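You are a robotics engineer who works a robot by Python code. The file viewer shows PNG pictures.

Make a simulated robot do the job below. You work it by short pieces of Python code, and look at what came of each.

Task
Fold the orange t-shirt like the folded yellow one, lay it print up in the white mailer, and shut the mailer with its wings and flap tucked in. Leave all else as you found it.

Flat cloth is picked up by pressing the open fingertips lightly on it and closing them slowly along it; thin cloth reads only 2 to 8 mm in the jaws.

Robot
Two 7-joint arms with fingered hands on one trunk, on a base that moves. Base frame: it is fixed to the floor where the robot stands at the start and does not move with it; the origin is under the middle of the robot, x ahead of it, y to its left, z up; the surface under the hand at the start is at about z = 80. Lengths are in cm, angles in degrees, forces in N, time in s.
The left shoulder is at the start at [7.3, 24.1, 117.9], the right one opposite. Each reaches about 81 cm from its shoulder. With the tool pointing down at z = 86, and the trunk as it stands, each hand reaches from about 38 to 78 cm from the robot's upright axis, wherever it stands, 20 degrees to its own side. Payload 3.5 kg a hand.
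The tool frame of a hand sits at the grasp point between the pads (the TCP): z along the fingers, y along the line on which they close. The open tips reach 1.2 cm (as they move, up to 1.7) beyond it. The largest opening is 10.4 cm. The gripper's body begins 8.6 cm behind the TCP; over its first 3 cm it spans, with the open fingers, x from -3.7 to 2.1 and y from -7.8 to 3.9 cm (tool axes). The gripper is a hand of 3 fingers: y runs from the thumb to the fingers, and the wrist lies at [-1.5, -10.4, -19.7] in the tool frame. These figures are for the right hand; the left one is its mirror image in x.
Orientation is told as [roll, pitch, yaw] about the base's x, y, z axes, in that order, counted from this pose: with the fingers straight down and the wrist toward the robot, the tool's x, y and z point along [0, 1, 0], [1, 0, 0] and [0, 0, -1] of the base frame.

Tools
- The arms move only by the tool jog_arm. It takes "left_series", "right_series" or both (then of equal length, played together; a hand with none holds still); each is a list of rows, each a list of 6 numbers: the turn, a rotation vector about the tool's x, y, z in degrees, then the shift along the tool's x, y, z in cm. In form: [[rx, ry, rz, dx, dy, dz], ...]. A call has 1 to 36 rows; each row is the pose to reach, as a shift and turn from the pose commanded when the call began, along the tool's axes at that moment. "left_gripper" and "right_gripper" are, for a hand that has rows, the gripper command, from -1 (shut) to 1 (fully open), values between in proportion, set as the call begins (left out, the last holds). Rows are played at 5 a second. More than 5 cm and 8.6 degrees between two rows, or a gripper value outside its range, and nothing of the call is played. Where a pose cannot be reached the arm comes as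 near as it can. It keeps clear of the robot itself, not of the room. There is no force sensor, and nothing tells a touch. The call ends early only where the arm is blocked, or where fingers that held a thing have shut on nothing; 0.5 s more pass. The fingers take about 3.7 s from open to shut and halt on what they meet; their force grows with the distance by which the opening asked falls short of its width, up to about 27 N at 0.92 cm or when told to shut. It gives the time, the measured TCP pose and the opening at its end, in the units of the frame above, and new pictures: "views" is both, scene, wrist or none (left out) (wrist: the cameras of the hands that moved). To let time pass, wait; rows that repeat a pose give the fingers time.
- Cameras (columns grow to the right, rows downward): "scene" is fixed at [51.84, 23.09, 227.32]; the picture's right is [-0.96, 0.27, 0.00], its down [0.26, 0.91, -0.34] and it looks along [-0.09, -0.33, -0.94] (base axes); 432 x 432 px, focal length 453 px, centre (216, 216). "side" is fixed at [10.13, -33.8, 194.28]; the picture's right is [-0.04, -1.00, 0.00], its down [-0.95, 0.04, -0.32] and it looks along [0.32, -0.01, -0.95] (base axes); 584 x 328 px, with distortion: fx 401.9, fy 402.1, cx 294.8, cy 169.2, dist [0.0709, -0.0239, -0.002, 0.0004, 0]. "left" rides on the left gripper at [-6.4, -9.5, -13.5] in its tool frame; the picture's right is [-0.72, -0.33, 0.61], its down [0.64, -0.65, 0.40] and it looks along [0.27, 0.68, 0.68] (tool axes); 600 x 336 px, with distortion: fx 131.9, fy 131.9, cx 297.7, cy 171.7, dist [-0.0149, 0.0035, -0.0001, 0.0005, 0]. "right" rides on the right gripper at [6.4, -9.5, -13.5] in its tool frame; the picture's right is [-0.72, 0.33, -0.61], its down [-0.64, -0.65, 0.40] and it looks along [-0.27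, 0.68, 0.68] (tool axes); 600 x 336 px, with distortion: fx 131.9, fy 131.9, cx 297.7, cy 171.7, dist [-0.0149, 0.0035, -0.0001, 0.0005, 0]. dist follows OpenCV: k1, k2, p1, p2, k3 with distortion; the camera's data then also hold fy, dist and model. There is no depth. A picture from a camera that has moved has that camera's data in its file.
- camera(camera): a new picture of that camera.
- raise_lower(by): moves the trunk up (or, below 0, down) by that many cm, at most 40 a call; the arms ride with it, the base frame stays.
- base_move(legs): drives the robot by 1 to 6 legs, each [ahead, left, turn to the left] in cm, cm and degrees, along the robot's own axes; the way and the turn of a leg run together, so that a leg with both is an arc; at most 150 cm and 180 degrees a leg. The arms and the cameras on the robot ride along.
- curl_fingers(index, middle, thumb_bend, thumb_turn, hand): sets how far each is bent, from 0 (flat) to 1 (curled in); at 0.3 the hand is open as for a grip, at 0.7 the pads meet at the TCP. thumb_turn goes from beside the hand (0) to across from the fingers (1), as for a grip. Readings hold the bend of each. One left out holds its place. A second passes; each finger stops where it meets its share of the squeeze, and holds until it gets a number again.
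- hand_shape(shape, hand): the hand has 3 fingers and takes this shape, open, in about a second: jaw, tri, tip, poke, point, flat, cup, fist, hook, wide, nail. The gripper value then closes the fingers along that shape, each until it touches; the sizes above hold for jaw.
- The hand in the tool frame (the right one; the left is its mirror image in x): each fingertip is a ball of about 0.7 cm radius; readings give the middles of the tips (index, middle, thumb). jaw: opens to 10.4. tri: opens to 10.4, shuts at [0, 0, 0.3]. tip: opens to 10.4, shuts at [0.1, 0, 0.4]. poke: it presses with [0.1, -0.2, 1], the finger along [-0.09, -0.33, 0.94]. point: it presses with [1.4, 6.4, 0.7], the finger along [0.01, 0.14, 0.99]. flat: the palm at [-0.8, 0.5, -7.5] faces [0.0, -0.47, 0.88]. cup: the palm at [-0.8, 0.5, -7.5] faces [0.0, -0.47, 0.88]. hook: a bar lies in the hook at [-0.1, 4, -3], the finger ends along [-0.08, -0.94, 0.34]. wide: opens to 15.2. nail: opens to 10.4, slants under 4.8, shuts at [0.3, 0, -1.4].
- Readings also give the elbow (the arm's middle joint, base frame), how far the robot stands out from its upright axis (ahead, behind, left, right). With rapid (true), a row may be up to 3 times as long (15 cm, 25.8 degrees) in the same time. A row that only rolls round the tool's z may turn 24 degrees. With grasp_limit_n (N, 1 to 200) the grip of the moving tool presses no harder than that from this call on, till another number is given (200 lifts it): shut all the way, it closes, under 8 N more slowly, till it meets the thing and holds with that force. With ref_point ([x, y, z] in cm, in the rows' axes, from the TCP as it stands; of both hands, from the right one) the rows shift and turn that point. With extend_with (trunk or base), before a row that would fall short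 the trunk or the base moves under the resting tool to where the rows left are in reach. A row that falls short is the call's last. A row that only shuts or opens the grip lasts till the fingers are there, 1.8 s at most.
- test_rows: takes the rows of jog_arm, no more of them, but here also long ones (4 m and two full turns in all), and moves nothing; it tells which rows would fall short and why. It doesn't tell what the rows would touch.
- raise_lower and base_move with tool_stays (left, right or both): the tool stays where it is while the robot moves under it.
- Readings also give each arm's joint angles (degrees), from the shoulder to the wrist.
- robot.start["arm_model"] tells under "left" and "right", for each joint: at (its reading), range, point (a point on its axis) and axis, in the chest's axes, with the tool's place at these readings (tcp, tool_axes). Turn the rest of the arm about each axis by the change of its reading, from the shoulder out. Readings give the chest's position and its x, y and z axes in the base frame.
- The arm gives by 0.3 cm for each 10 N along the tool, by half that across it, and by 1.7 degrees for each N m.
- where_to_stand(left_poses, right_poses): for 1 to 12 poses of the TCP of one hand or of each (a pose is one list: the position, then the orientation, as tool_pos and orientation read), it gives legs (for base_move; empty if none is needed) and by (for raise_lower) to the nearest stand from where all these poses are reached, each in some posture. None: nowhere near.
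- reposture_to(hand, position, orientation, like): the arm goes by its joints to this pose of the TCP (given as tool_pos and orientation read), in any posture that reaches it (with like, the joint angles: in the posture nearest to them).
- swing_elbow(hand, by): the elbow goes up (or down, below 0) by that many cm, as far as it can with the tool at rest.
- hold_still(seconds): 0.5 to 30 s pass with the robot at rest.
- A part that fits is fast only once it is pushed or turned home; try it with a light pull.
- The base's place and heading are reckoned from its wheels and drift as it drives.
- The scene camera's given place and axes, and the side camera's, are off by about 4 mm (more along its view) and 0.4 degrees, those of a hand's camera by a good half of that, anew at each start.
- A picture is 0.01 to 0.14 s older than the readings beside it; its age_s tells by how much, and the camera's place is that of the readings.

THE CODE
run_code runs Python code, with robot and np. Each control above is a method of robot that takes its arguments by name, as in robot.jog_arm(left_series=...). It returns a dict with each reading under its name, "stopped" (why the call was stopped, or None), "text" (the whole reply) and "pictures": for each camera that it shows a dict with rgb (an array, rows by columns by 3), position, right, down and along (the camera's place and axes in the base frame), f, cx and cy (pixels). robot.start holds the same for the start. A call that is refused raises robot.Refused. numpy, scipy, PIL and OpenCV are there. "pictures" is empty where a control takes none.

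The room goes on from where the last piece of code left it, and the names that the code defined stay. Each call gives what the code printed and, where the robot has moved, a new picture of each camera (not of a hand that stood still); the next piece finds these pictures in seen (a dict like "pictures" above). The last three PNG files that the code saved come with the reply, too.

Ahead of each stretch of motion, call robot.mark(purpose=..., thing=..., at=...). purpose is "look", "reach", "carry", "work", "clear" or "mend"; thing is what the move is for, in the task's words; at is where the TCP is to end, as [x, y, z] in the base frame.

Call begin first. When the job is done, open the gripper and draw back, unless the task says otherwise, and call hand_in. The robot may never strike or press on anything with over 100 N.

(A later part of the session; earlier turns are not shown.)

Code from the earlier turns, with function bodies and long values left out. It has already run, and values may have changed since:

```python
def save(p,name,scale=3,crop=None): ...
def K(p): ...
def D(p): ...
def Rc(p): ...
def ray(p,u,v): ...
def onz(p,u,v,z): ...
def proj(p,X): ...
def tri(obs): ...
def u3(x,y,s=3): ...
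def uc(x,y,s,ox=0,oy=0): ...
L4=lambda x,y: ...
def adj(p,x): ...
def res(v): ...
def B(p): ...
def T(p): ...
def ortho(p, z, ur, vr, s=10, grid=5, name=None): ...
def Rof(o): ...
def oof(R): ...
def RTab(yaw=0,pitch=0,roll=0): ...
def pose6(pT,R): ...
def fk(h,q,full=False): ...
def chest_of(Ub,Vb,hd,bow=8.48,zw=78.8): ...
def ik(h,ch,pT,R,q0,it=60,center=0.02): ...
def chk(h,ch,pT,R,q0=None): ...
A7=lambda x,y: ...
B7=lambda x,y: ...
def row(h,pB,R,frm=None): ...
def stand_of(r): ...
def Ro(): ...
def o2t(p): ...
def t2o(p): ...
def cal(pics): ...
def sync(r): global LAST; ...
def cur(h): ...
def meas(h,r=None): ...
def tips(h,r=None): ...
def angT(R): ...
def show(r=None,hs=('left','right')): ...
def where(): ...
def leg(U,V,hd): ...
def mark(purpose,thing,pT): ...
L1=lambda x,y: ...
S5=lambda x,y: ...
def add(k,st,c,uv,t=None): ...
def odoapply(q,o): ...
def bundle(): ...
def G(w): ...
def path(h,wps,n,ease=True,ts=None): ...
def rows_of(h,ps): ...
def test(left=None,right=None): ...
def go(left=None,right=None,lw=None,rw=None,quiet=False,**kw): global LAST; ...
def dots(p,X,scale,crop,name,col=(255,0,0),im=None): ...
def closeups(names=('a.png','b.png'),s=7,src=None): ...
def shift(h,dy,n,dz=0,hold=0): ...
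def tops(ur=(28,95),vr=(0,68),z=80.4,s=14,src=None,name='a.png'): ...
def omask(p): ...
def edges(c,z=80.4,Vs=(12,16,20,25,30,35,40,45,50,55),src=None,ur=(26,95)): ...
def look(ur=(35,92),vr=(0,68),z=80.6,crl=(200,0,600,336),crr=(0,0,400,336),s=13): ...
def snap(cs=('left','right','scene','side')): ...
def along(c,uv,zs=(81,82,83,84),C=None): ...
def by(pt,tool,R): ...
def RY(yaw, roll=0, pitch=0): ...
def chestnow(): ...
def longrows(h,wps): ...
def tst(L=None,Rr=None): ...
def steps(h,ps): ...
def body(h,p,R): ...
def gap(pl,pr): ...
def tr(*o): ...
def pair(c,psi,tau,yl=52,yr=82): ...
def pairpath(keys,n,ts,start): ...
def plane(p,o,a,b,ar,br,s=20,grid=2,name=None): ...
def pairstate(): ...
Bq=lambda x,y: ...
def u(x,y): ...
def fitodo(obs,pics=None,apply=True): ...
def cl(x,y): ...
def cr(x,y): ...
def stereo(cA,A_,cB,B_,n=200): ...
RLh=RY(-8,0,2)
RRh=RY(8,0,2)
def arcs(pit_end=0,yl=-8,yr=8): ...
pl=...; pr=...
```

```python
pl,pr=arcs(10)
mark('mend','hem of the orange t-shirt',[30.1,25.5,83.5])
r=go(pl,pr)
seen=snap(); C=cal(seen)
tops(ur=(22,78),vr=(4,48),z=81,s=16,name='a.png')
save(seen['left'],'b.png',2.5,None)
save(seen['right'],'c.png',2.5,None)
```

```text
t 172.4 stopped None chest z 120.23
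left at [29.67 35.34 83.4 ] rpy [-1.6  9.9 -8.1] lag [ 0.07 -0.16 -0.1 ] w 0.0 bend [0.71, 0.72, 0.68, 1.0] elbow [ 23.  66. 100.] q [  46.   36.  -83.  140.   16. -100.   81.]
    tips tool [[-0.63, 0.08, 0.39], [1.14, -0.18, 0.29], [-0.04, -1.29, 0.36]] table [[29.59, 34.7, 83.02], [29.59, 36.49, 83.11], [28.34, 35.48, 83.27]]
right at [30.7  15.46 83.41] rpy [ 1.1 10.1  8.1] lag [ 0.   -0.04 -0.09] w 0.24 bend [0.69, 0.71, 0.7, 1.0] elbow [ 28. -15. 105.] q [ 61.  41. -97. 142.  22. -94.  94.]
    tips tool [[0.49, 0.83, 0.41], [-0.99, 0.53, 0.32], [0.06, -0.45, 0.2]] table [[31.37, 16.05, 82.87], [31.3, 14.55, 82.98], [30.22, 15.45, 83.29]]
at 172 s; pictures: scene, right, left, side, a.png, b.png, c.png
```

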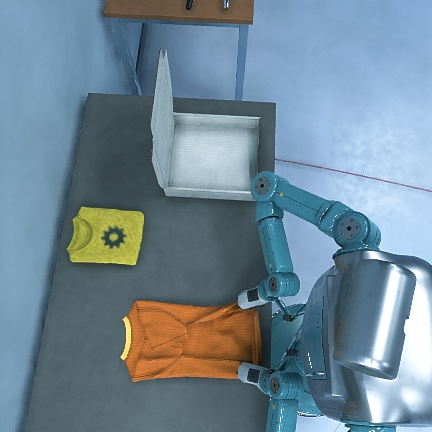

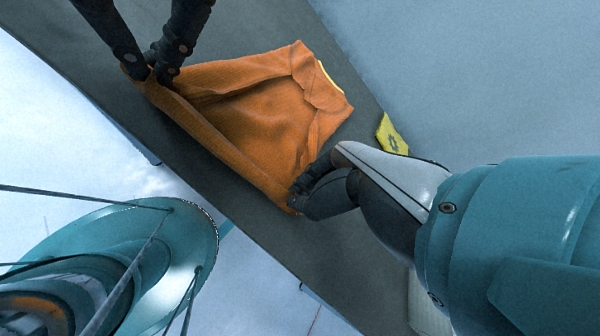

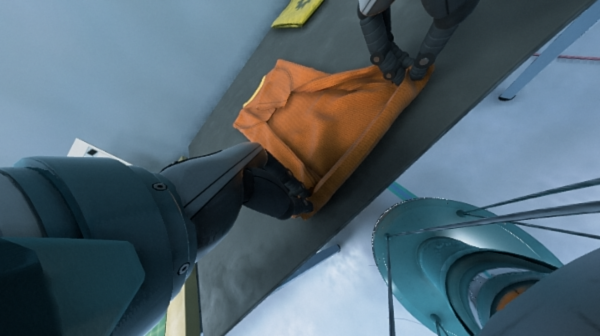

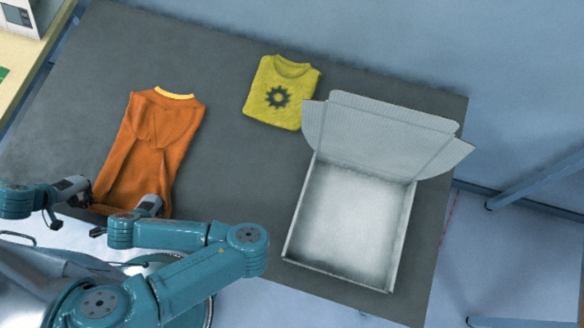

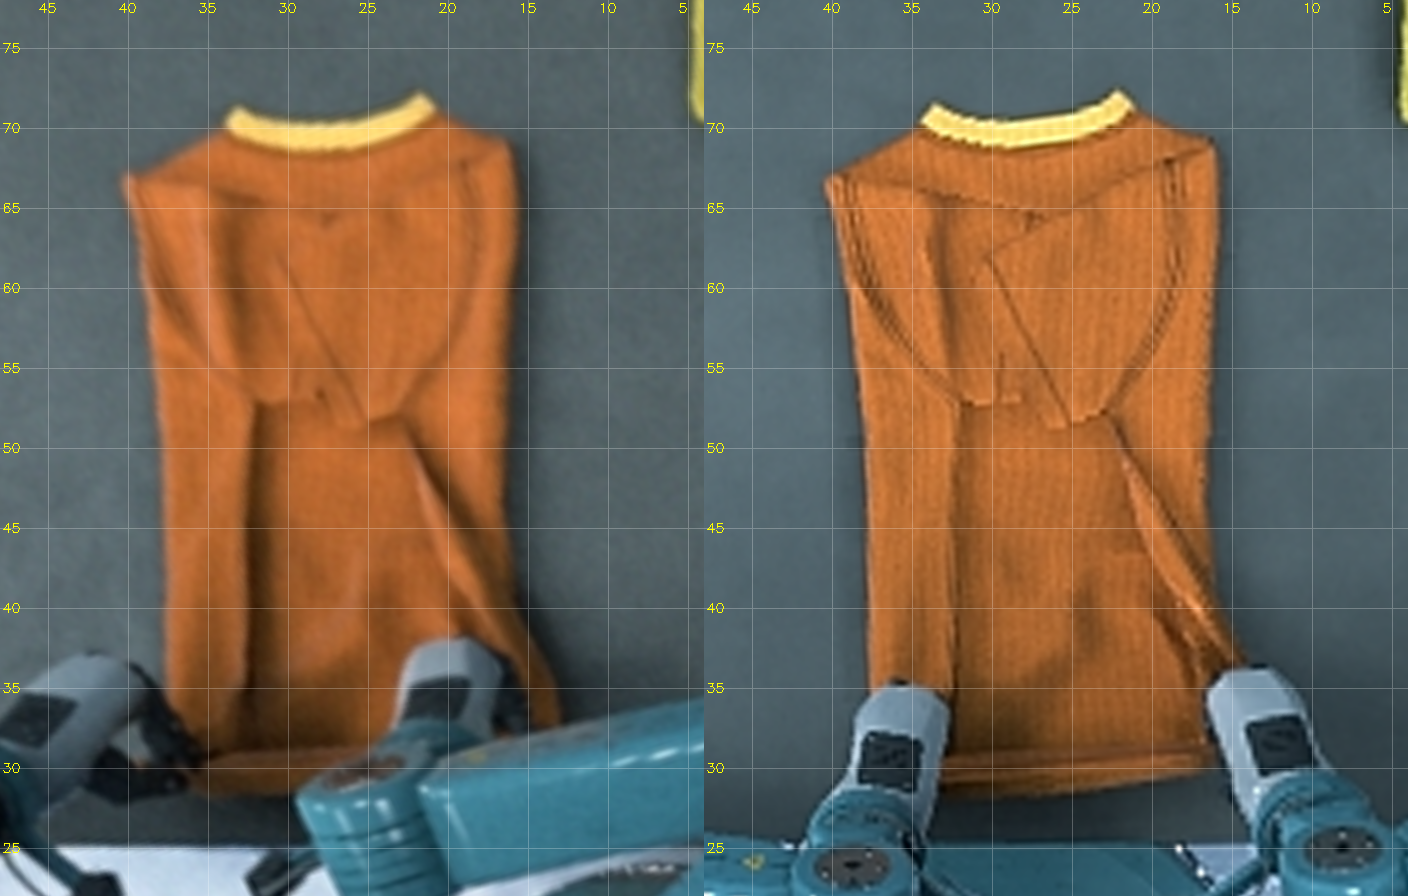

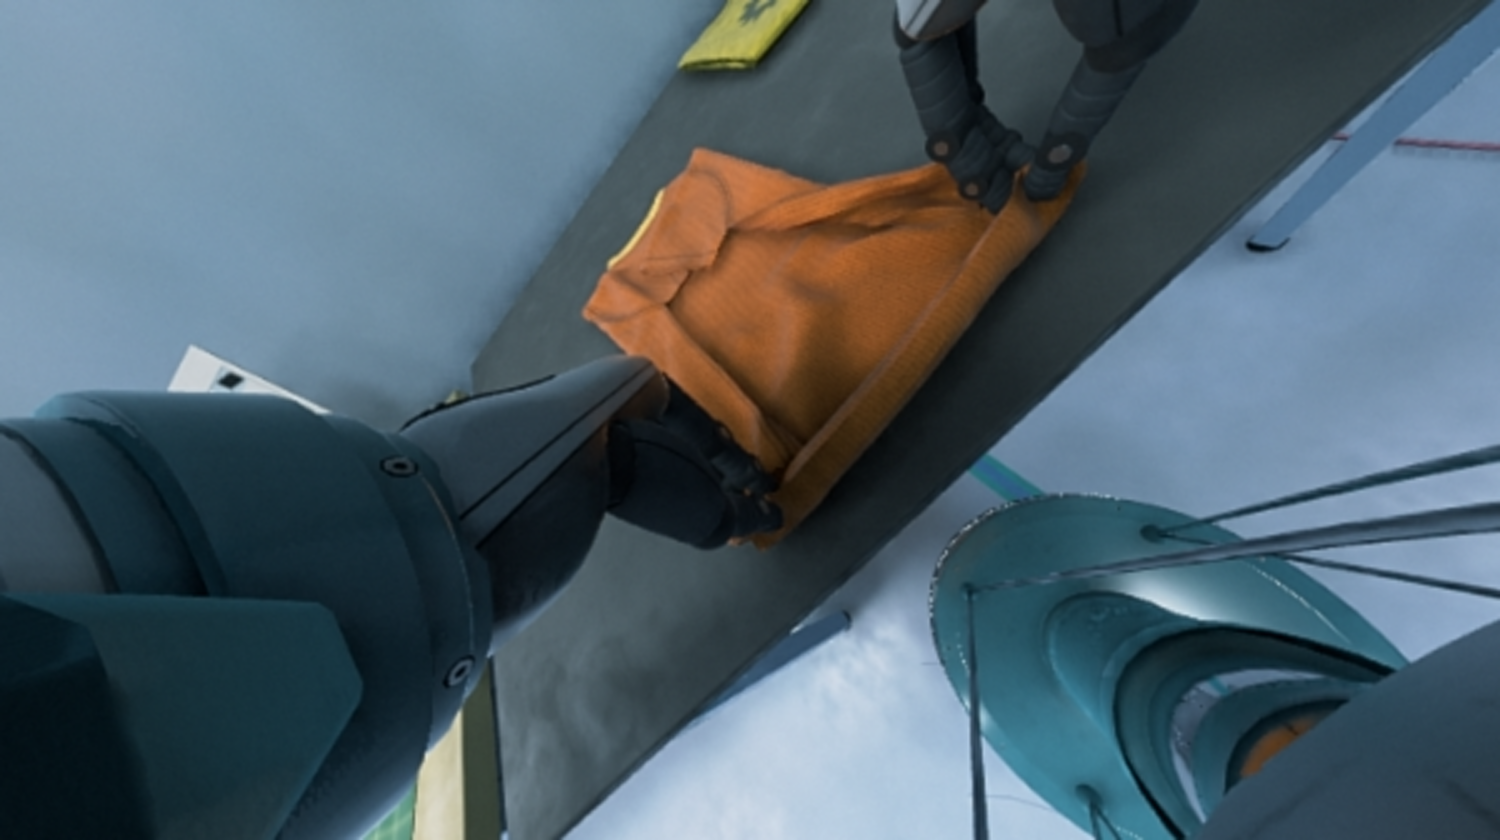

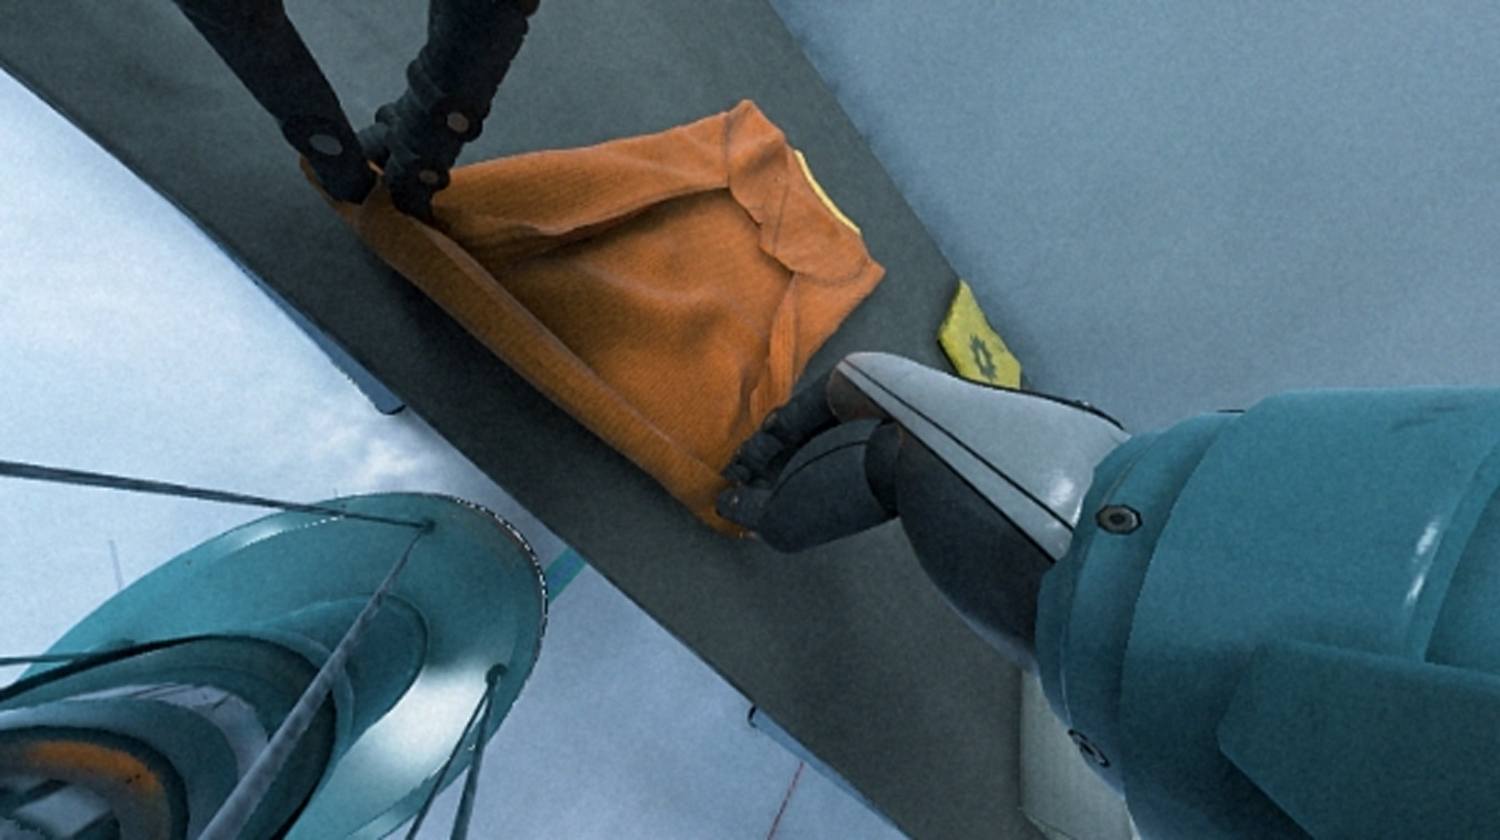

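```python
show()
pL0,RL0=cur('left');pR0,RR0=cur('right')
pl=path('left',[(pL0+[0,0,0.1],RL0),(pL0+[0.8,0.5,4],RL0),([45,41,91],RY(-28,0,5)),([58,44,90],RY(-45,-5,0))],20,ts=[1.2,2,3.3,4.6])
pr=path('right',[(pR0+[0,0,0.1],RR0),(pR0+[0.8,0,4],RR0),([46,20,91],RY(28,0,5)),([61,27,86.5],RY(45,0,0))],20,ts=[1.2,2,3.3,4.6])
print(steps('left',pl),steps('right',pr)); ok=test(pl,pr); print(gap(pl,pr).min())
if ok:
    mark('mend','sleeves of the orange t-shirt',[61,27,86.5])
    r=go(pl,pr,2.8,2.8)
    seen=snap(); C=cal(seen)
    tops(ur=(22,78),vr=(4,48),z=81,s=16,name='a.png')
    save(seen['left'],'b.png',2.5,None)
    save(seen['right'],'c.png',2.5,None)
```

```text
t 172.4 stopped None chest z 120.23
left at [29.67 35.34 83.4 ] rpy [-1.6  9.9 -8.1] lag [ 0.07 -0.16 -0.1 ] w 0.0 bend [0.71, 0.72, 0.68, 1.0] elbow [ 23.  66. 100.] q [  46.   36.  -83.  140.   16. -100.   81.]
    tips tool [[-0.63, 0.08, 0.39], [1.14, -0.18, 0.29], [-0.04, -1.29, 0.36]] table [[29.59, 34.7, 83.02], [29.59, 36.49, 83.11], [28.34, 35.48, 83.27]]
right at [30.7  15.46 83.41] rpy [ 1.1 10.1  8.1] lag [ 0.   -0.04 -0.09] w 0.24 bend [0.69, 0.71, 0.7, 1.0] elbow [ 28. -15. 105.] q [ 61.  41. -97. 142.  22. -94.  94.]
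    tips tool [[0.49, 0.83, 0.41], [-0.99, 0.53, 0.32], [0.06, -0.45, 0.2]] table [[31.37, 16.05, 82.87], [31.3, 14.55, 82.98], [30.22, 15.45, 83.29]]
(np.float64(4.3), np.float64(5.84)) (np.float64(4.19), np.float64(5.84))
['left hand would fall short: row 9 (row 9: joint 4 at its end (1 is at the shoulder); short by 0.6 cm and 0.0 degrees; another posture of the arm reaches the last pose; with extend_with the robot looks for a place from which the rows are in reach)', 'right hand would fall short: row 8, 9 (row 8: joint 4 at its end (1 is at the shoulder); short by 0.7 cm and 0.0 degrees; another posture of the arm reaches the last pose; with extend_with the robot looks for a place from which the rows are in reach)']
5.0
at 172 s; pictures: scene, side
```

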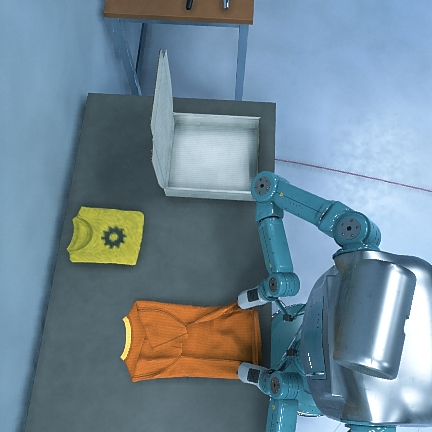

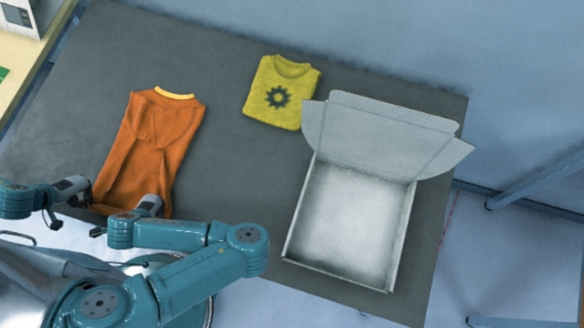

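```python
pl=path('left',[(pL0+[0,0,0.1],RY(-8,0,12)),(pL0+[0.6,0.5,4],RY(-12,0,17)),([45,41,91],RY(-28,0,9)),([58,44,90],RY(-45,-5,0))],20,ts=[1.2,2,3.3,4.6])
pr=path('right',[(pR0+[0,0,0.1],RY(8,0,12)),(pR0+[0.6,0,4],RY(12,0,17)),([46,20,91],RY(28,0,9)),([61,27,86.5],RY(45,0,0))],20,ts=[1.2,2,3.3,4.6])
print(steps('left',pl),steps('right',pr)); ok=test(pl,pr); print(gap(pl,pr).min())
if ok:
    mark('mend','sleeves of the orange t-shirt',[61,27,86.5])
    r=go(pl,pr,2.8,2.8)
    seen=snap(); C=cal(seen)
    tops(ur=(22,78),vr=(4,48),z=81,s=16,name='a.png')
    save(seen['left'],'b.png',2.5,None)
    save(seen['right'],'c.png',2.5,None)
```

```text
(np.float64(4.38), np.float64(4.51)) (np.float64(4.28), np.float64(4.52))
['every row is in reach']
5.0
t 176.9 stopped None chest z 120.21
left at [58.13 43.86 89.91] rpy [ -3.5  -3.4 -45. ] lag [ 0.13 -0.14 -0.09] w 2.88 bend [0.6, 0.6, 0.58, 1.0] elbow [ 28.  68. 108.] q [ 64.  41. -59.  87.  75. -56. -10.]
    tips tool [[-0.57, 2.14, 0.38], [1.15, 2.12, 0.38], [-0.04, -2.28, 0.34]] table [[59.24, 41.92, 89.69], [60.44, 43.14, 89.59], [56.49, 45.42, 89.44]]
right at [61.04 27.05 86.37] rpy [-0.1  0.  45.1] lag [ 0.04  0.05 -0.13] w 3.0 bend [0.6, 0.6, 0.58, 1.0] elbow [ 37.  -2. 110.] q [ 78.  15. -85.  69.  64. -47.  14.]
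    tips tool [[0.57, 2.13, 0.46], [-1.1, 2.09, 0.31], [-0.03, -2.24, 0.29]] table [[62.14, 28.96, 85.91], [63.3, 27.75, 86.06], [59.48, 25.44, 86.08]]
at 177 s; pictures: scene, right, left, side, a.png, b.png, c.png
```

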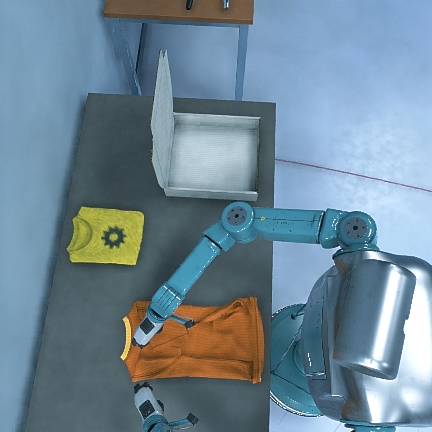

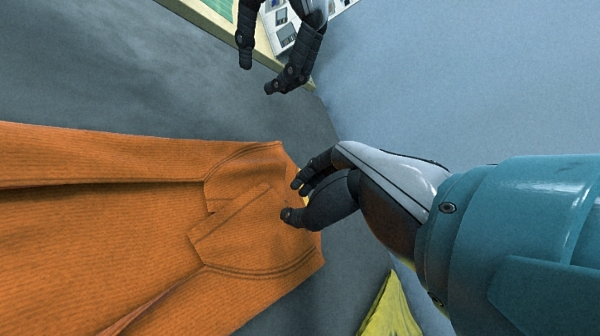

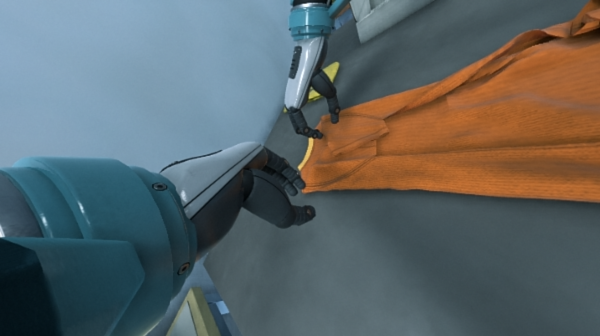

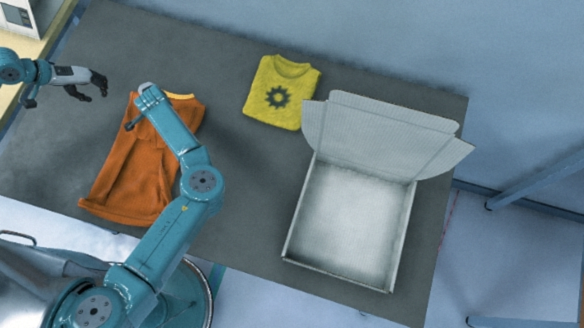

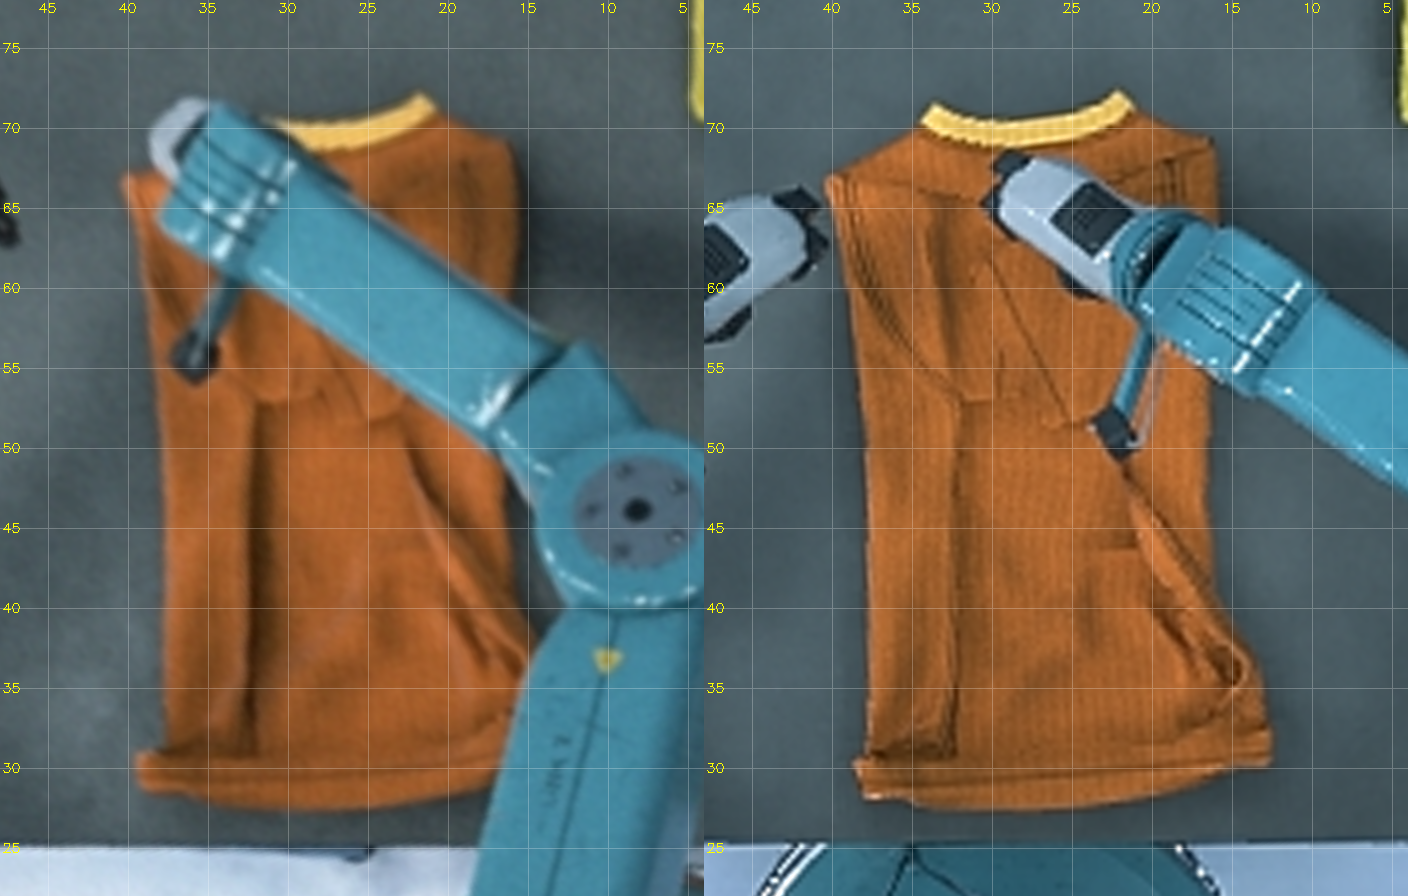

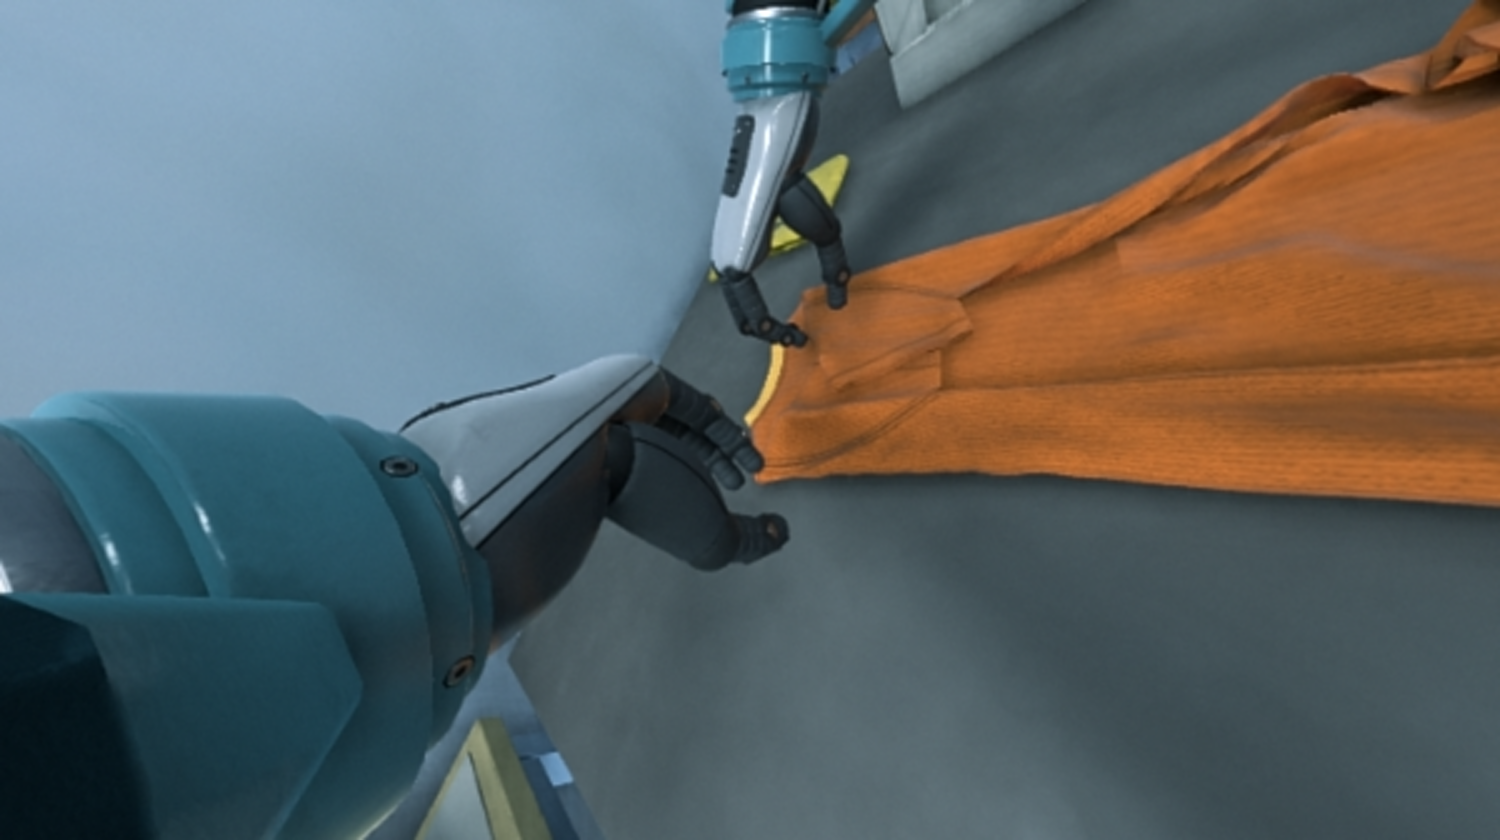

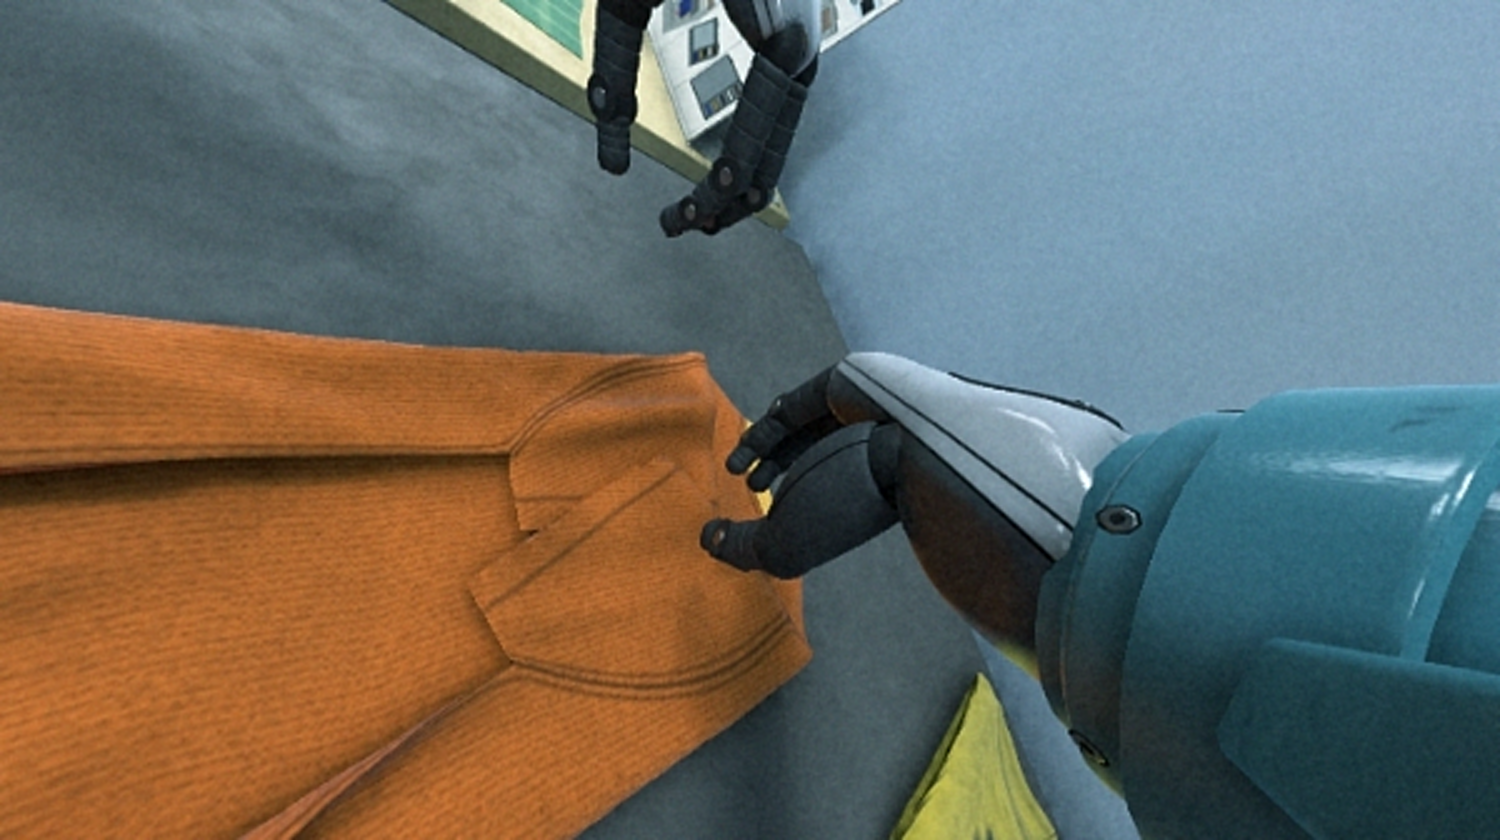

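```python
s=2.5
print('R cuff low',tr(('left',u(972,333)),('right',u(467,579))))
print('R cuff top',tr(('left',u(836,392)),('right',u(661,458))))
print('R pit',tr(('left',u(961,298)),('right',u(512,662))))
print('L pit',tr(('left',u(940,390)),('right',u(511,455))))
print('L cuff low',tr(('left',u(941,350)),('right',u(520,531))))
print('L sh',tr(('left',u(757,483)),('right',u(703,353))))
print('R sh',tr(('left',u(806,291)),('right',u(811,657))))
save(seen['right'],'b.png',8,(170,130,340,290))
save(seen['scene'],'a.png',9,(195,285,280,395))
```

```text
R cuff low (array([50.55, 26.42, 80.62]), [0.21, 0.21])
R cuff top (array([60.53, 31.12, 80.78]), [0.08, 0.08])
R pit (array([51.71, 22.66, 80.79]), [0.04, 0.04])
L pit (array([52.22, 31.76, 81.04]), [0.05, 0.05])
L cuff low (array([52.46, 27.97, 80.94]), [0.15, 0.15])
L sh (array([66.41, 40.43, 80.63]), [0.21, 0.21])
R sh (array([68.36, 15.77, 80.84]), [0.01, 0.01])
at 177 s; pictures: b.png, a.png
```

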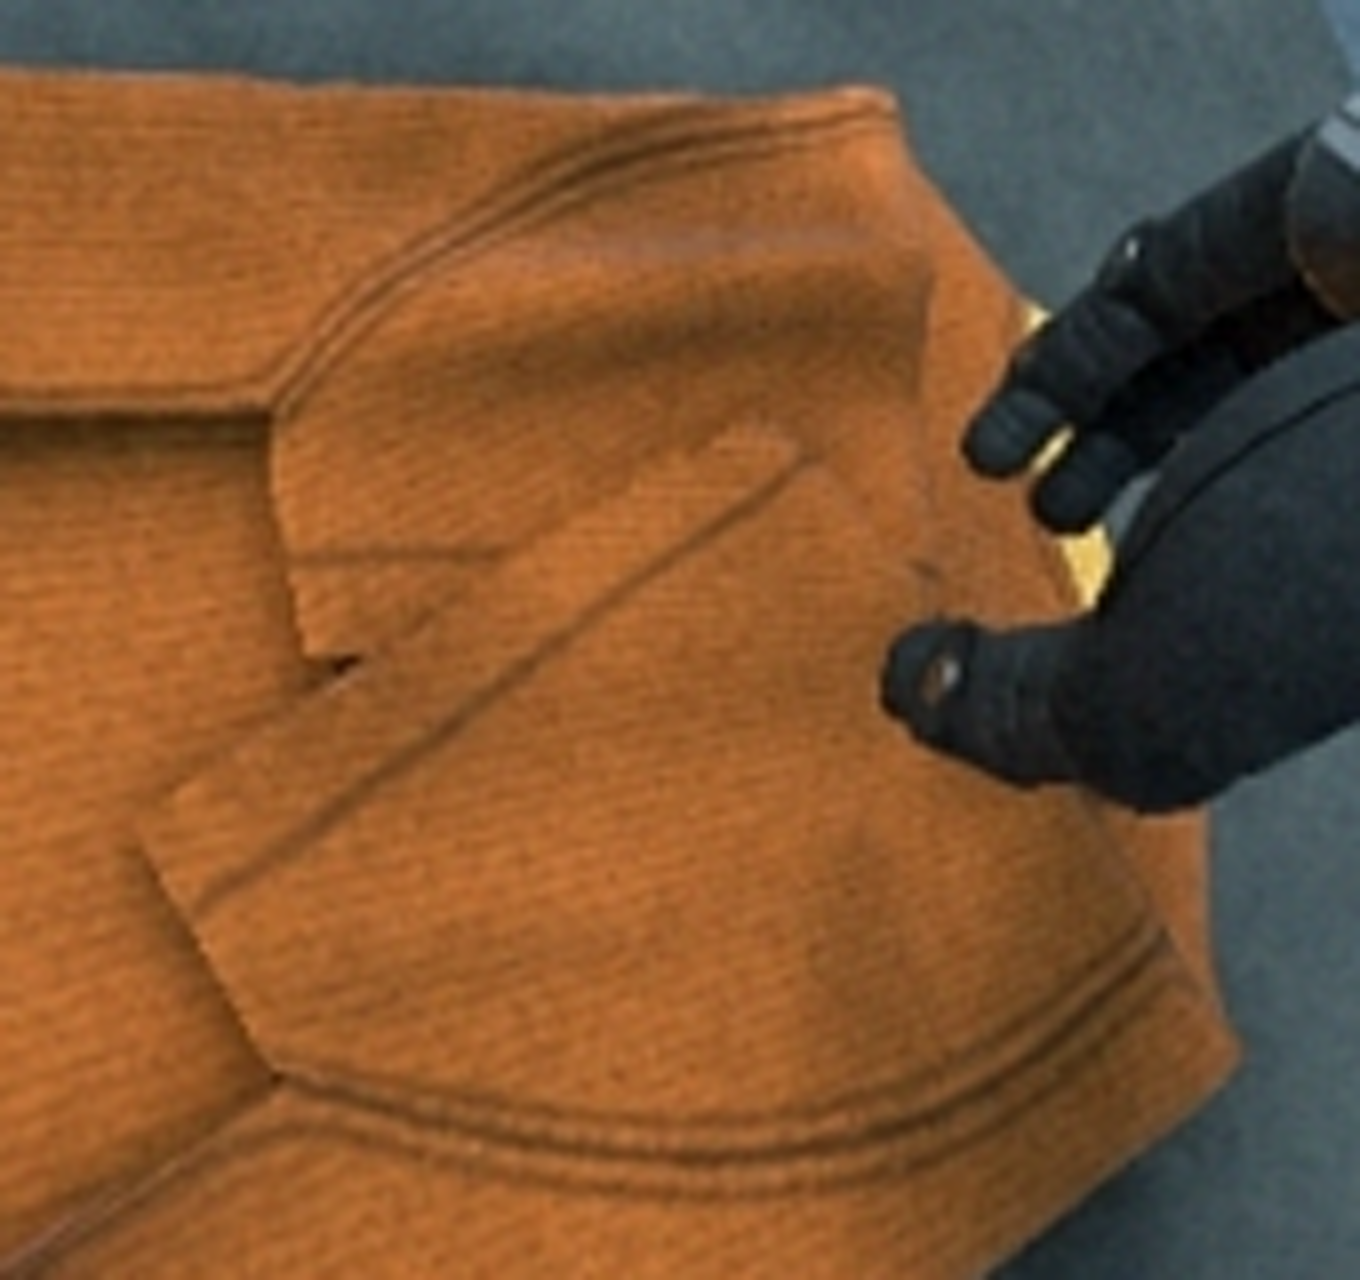

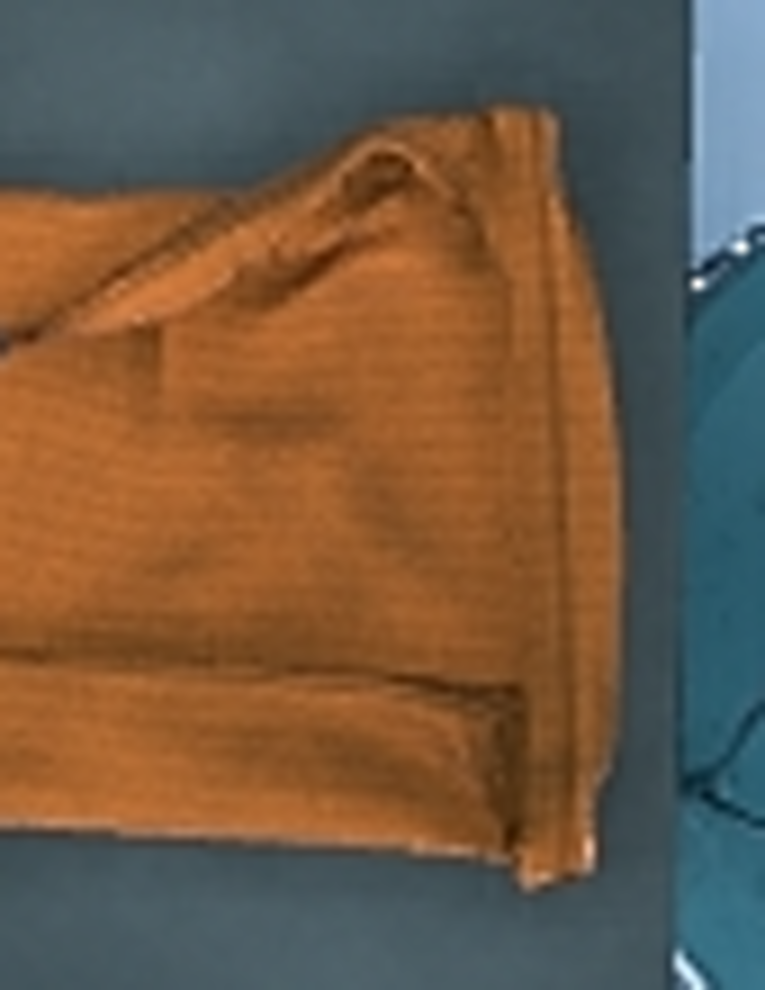

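```python
RS=RY(45)
mark('reach','right sleeve of the orange t-shirt',[59.8,27.5,81.65])
r=go(None,path('right',[([59.8,27.5,81.65],RS)],5))
r=go(None,[cur('right')]*6,None,0)
mark('mend','right sleeve of the orange t-shirt',[61,23,88])
r=go(None,path('right',[([60.0,26.6,85],RS),([60.8,23,88.3],RY(45,6,0))],6))
seen=snap(); C=cal(seen)
tops(ur=(22,78),vr=(4,48),z=81,s=16,name='a.png')
save(seen['left'],'b.png',5,(240,40,500,240))
save(seen['right'],'c.png',4,(80,90,400,336))
```

```text
t 178.4 stopped None chest z 120.21
right at [59.91 27.52 81.69] rpy [-0.2 -0.3 45. ] lag [0.11 0.02 0.04] w 3.0 bend [0.6, 0.6, 0.58, 1.0] elbow [ 36.  -2. 108.] q [ 73.  14. -86.  67.  59. -43.  15.]
    tips tool [[0.57, 2.13, 0.46], [-1.09, 1.97, 0.34], [-0.03, -2.24, 0.29]] table [[61.02, 29.43, 81.24], [62.08, 28.15, 81.36], [58.35, 25.92, 81.39]]
t 181.1 stopped None chest z 120.21
right at [59.94 27.55 81.8 ] rpy [-0.2 -0.3 45. ] lag [0.14 0.05 0.15] w 0.0 bend [0.68, 0.71, 0.7, 1.0] elbow [ 36.  -2. 108.] q [ 73.  14. -86.  67.  59. -43.  15.]
    tips tool [[0.67, 0.44, 0.48], [-0.72, 0.26, 0.38], [0.14, -0.93, 0.51]] table [[59.78, 28.34, 81.32], [60.63, 27.23, 81.42], [59.18, 26.99, 81.28]]
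t 182.8 stopped None chest z 120.25
right at [60.89 22.95 88.22] rpy [ 4.4 -4.2 44.8] lag [ 0.09 -0.05 -0.08] w 0.0 bend [0.68, 0.71, 0.7, 1.0] elbow [ 35.  -8. 110.] q [ 76.  25. -81.  76.  70. -44.   9.]
    tips tool [[0.67, 0.44, 0.48], [-0.72, 0.26, 0.38], [0.14, -0.93, 0.51]] table [[60.73, 23.78, 87.83], [61.58, 22.67, 87.81], [60.13, 22.45, 87.66]]
at 183 s; pictures: scene, right, side, a.png, b.png, c.png
```

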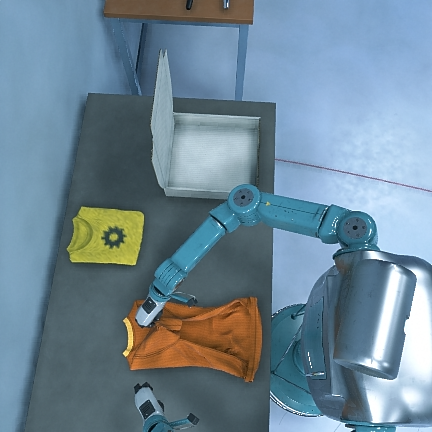

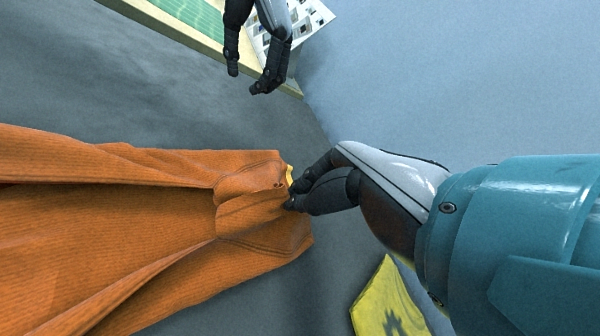

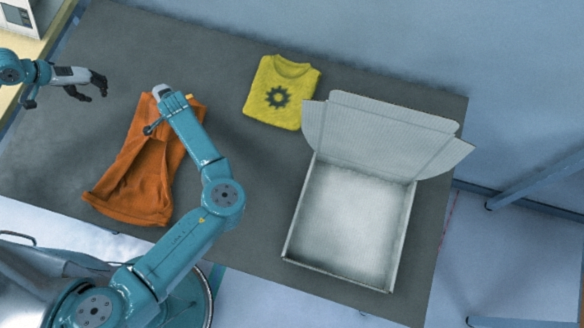

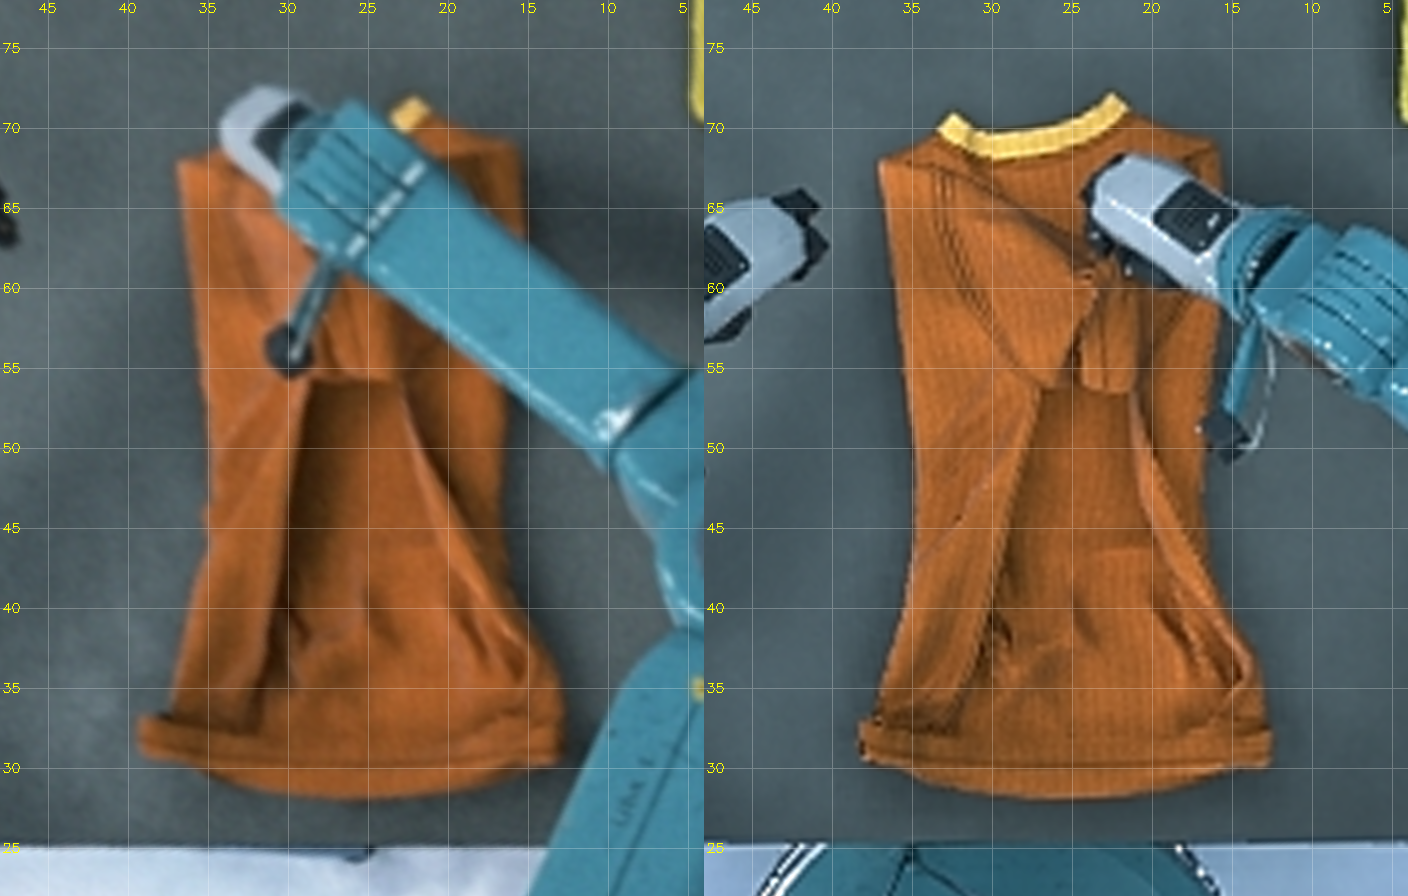

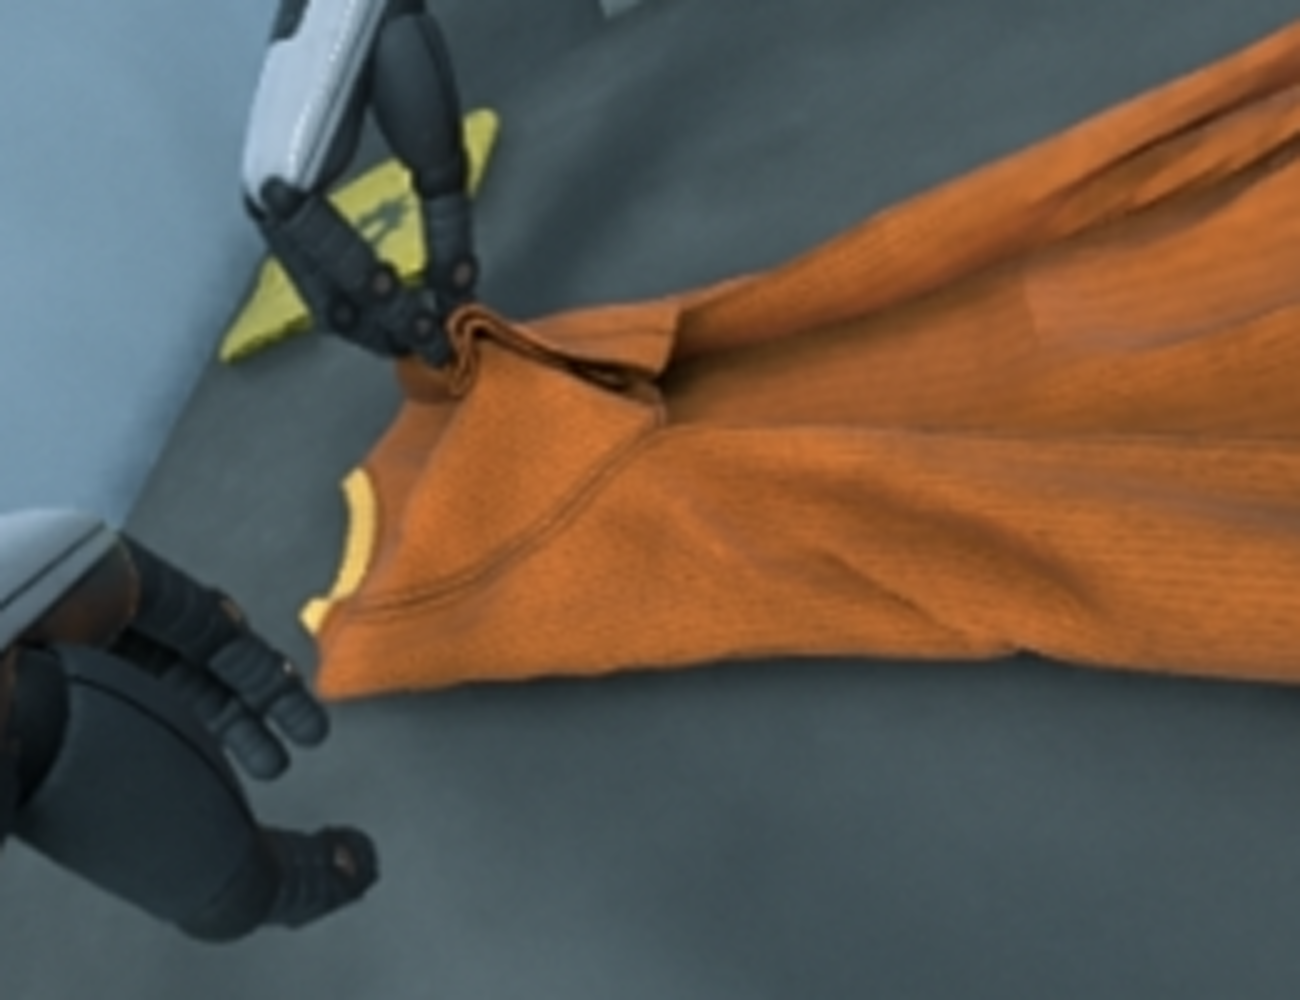

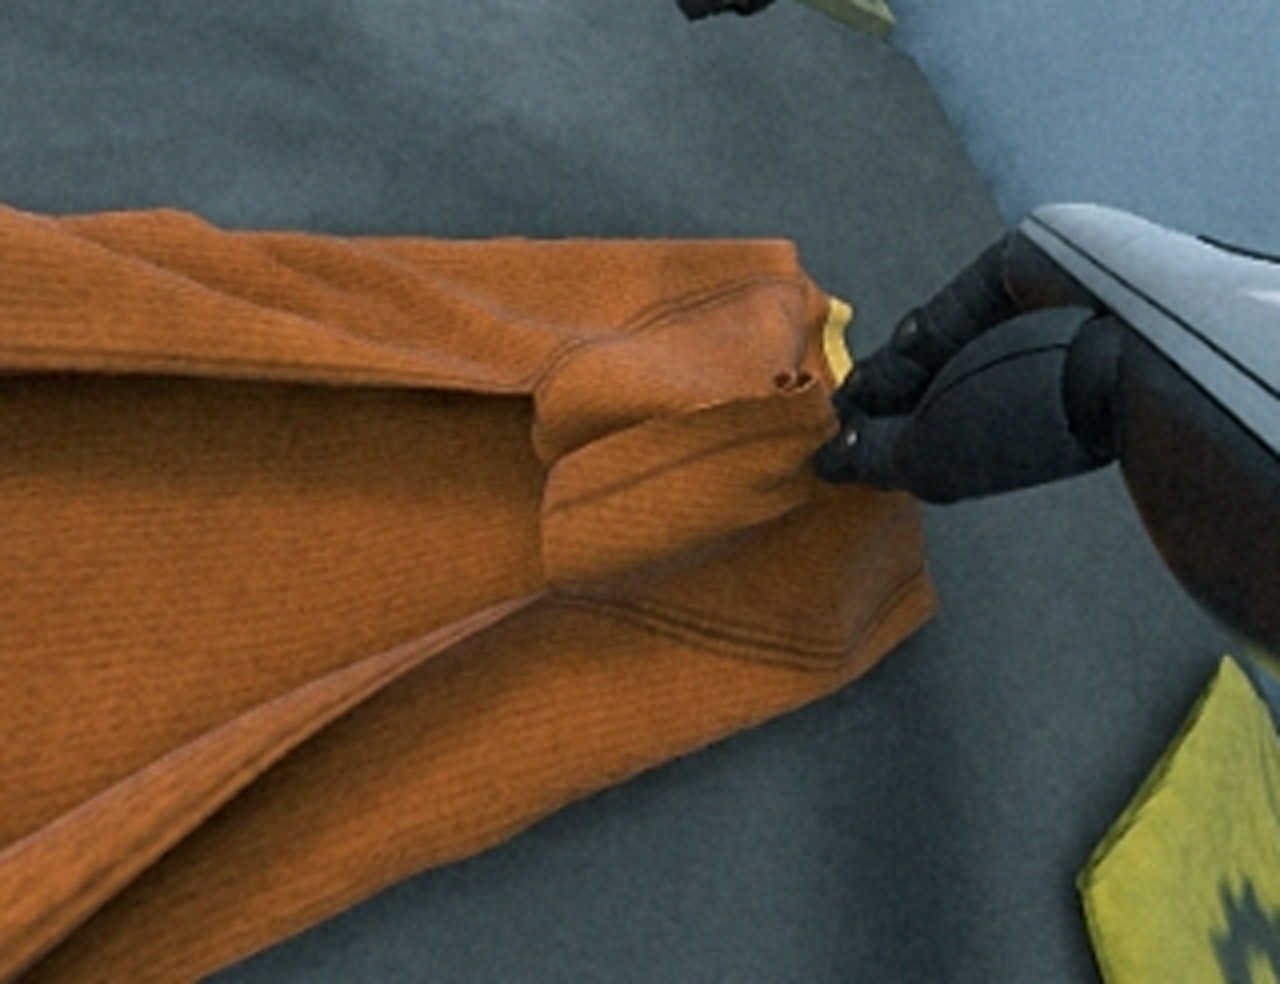

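```python
mark('mend','left sleeve of the orange t-shirt',[60.2,20.8,82.8])
r=go(None,path('right',[([60.5,21.6,85.5],RY(45,4,0)),([60.2,20.8,82.8],RY(45,0,0))],6))
p0,R_=cur('right')
r=go(None,path('right',[(p0+[0,0,0.2],R_),(p0+[0,0.3,2.5],R_),(p0+[0,1.5,6],R_)],9,ts=[1.2,1.8,2.4]),None,2.8)
seen=snap(); C=cal(seen)
tops(ur=(22,78),vr=(4,48),z=81,s=16,name='a.png')
save(seen['left'],'b.png',5,(240,40,500,240))
save(seen['right'],'c.png',4,(80,90,400,336))
```

```text
t 184.8 stopped None chest z 120.25
right at [60.2  20.8  82.63] rpy [ 0.   0.2 45. ] lag [-0.    0.   -0.17] w 0.0 bend [0.68, 0.71, 0.7, 1.0] elbow [ 35.  -7. 108.] q [ 73.  24. -84.  74.  64. -43.   9.]
    tips tool [[0.67, 0.44, 0.48], [-0.72, 0.26, 0.38], [0.14, -0.93, 0.51]] table [[60.03, 21.59, 82.15], [60.89, 20.48, 82.25], [59.44, 20.24, 82.12]]
t 187.8 stopped None chest z 120.24
right at [60.2  22.31 88.72] rpy [ 0.   0.1 45. ] lag [ 0.    0.01 -0.08] w 2.85 bend [0.6, 0.59, 0.59, 1.0] elbow [ 36.  -7. 111.] q [ 79.  25. -83.  79.  66. -50.  14.]
    tips tool [[0.59, 2.11, 0.46], [-1.09, 2.12, 0.34], [0.06, -2.15, 0.37]] table [[61.28, 24.22, 88.26], [62.47, 23.04, 88.38], [58.64, 20.84, 88.35]]
at 188 s; pictures: scene, right, side, a.png, b.png, c.png
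```

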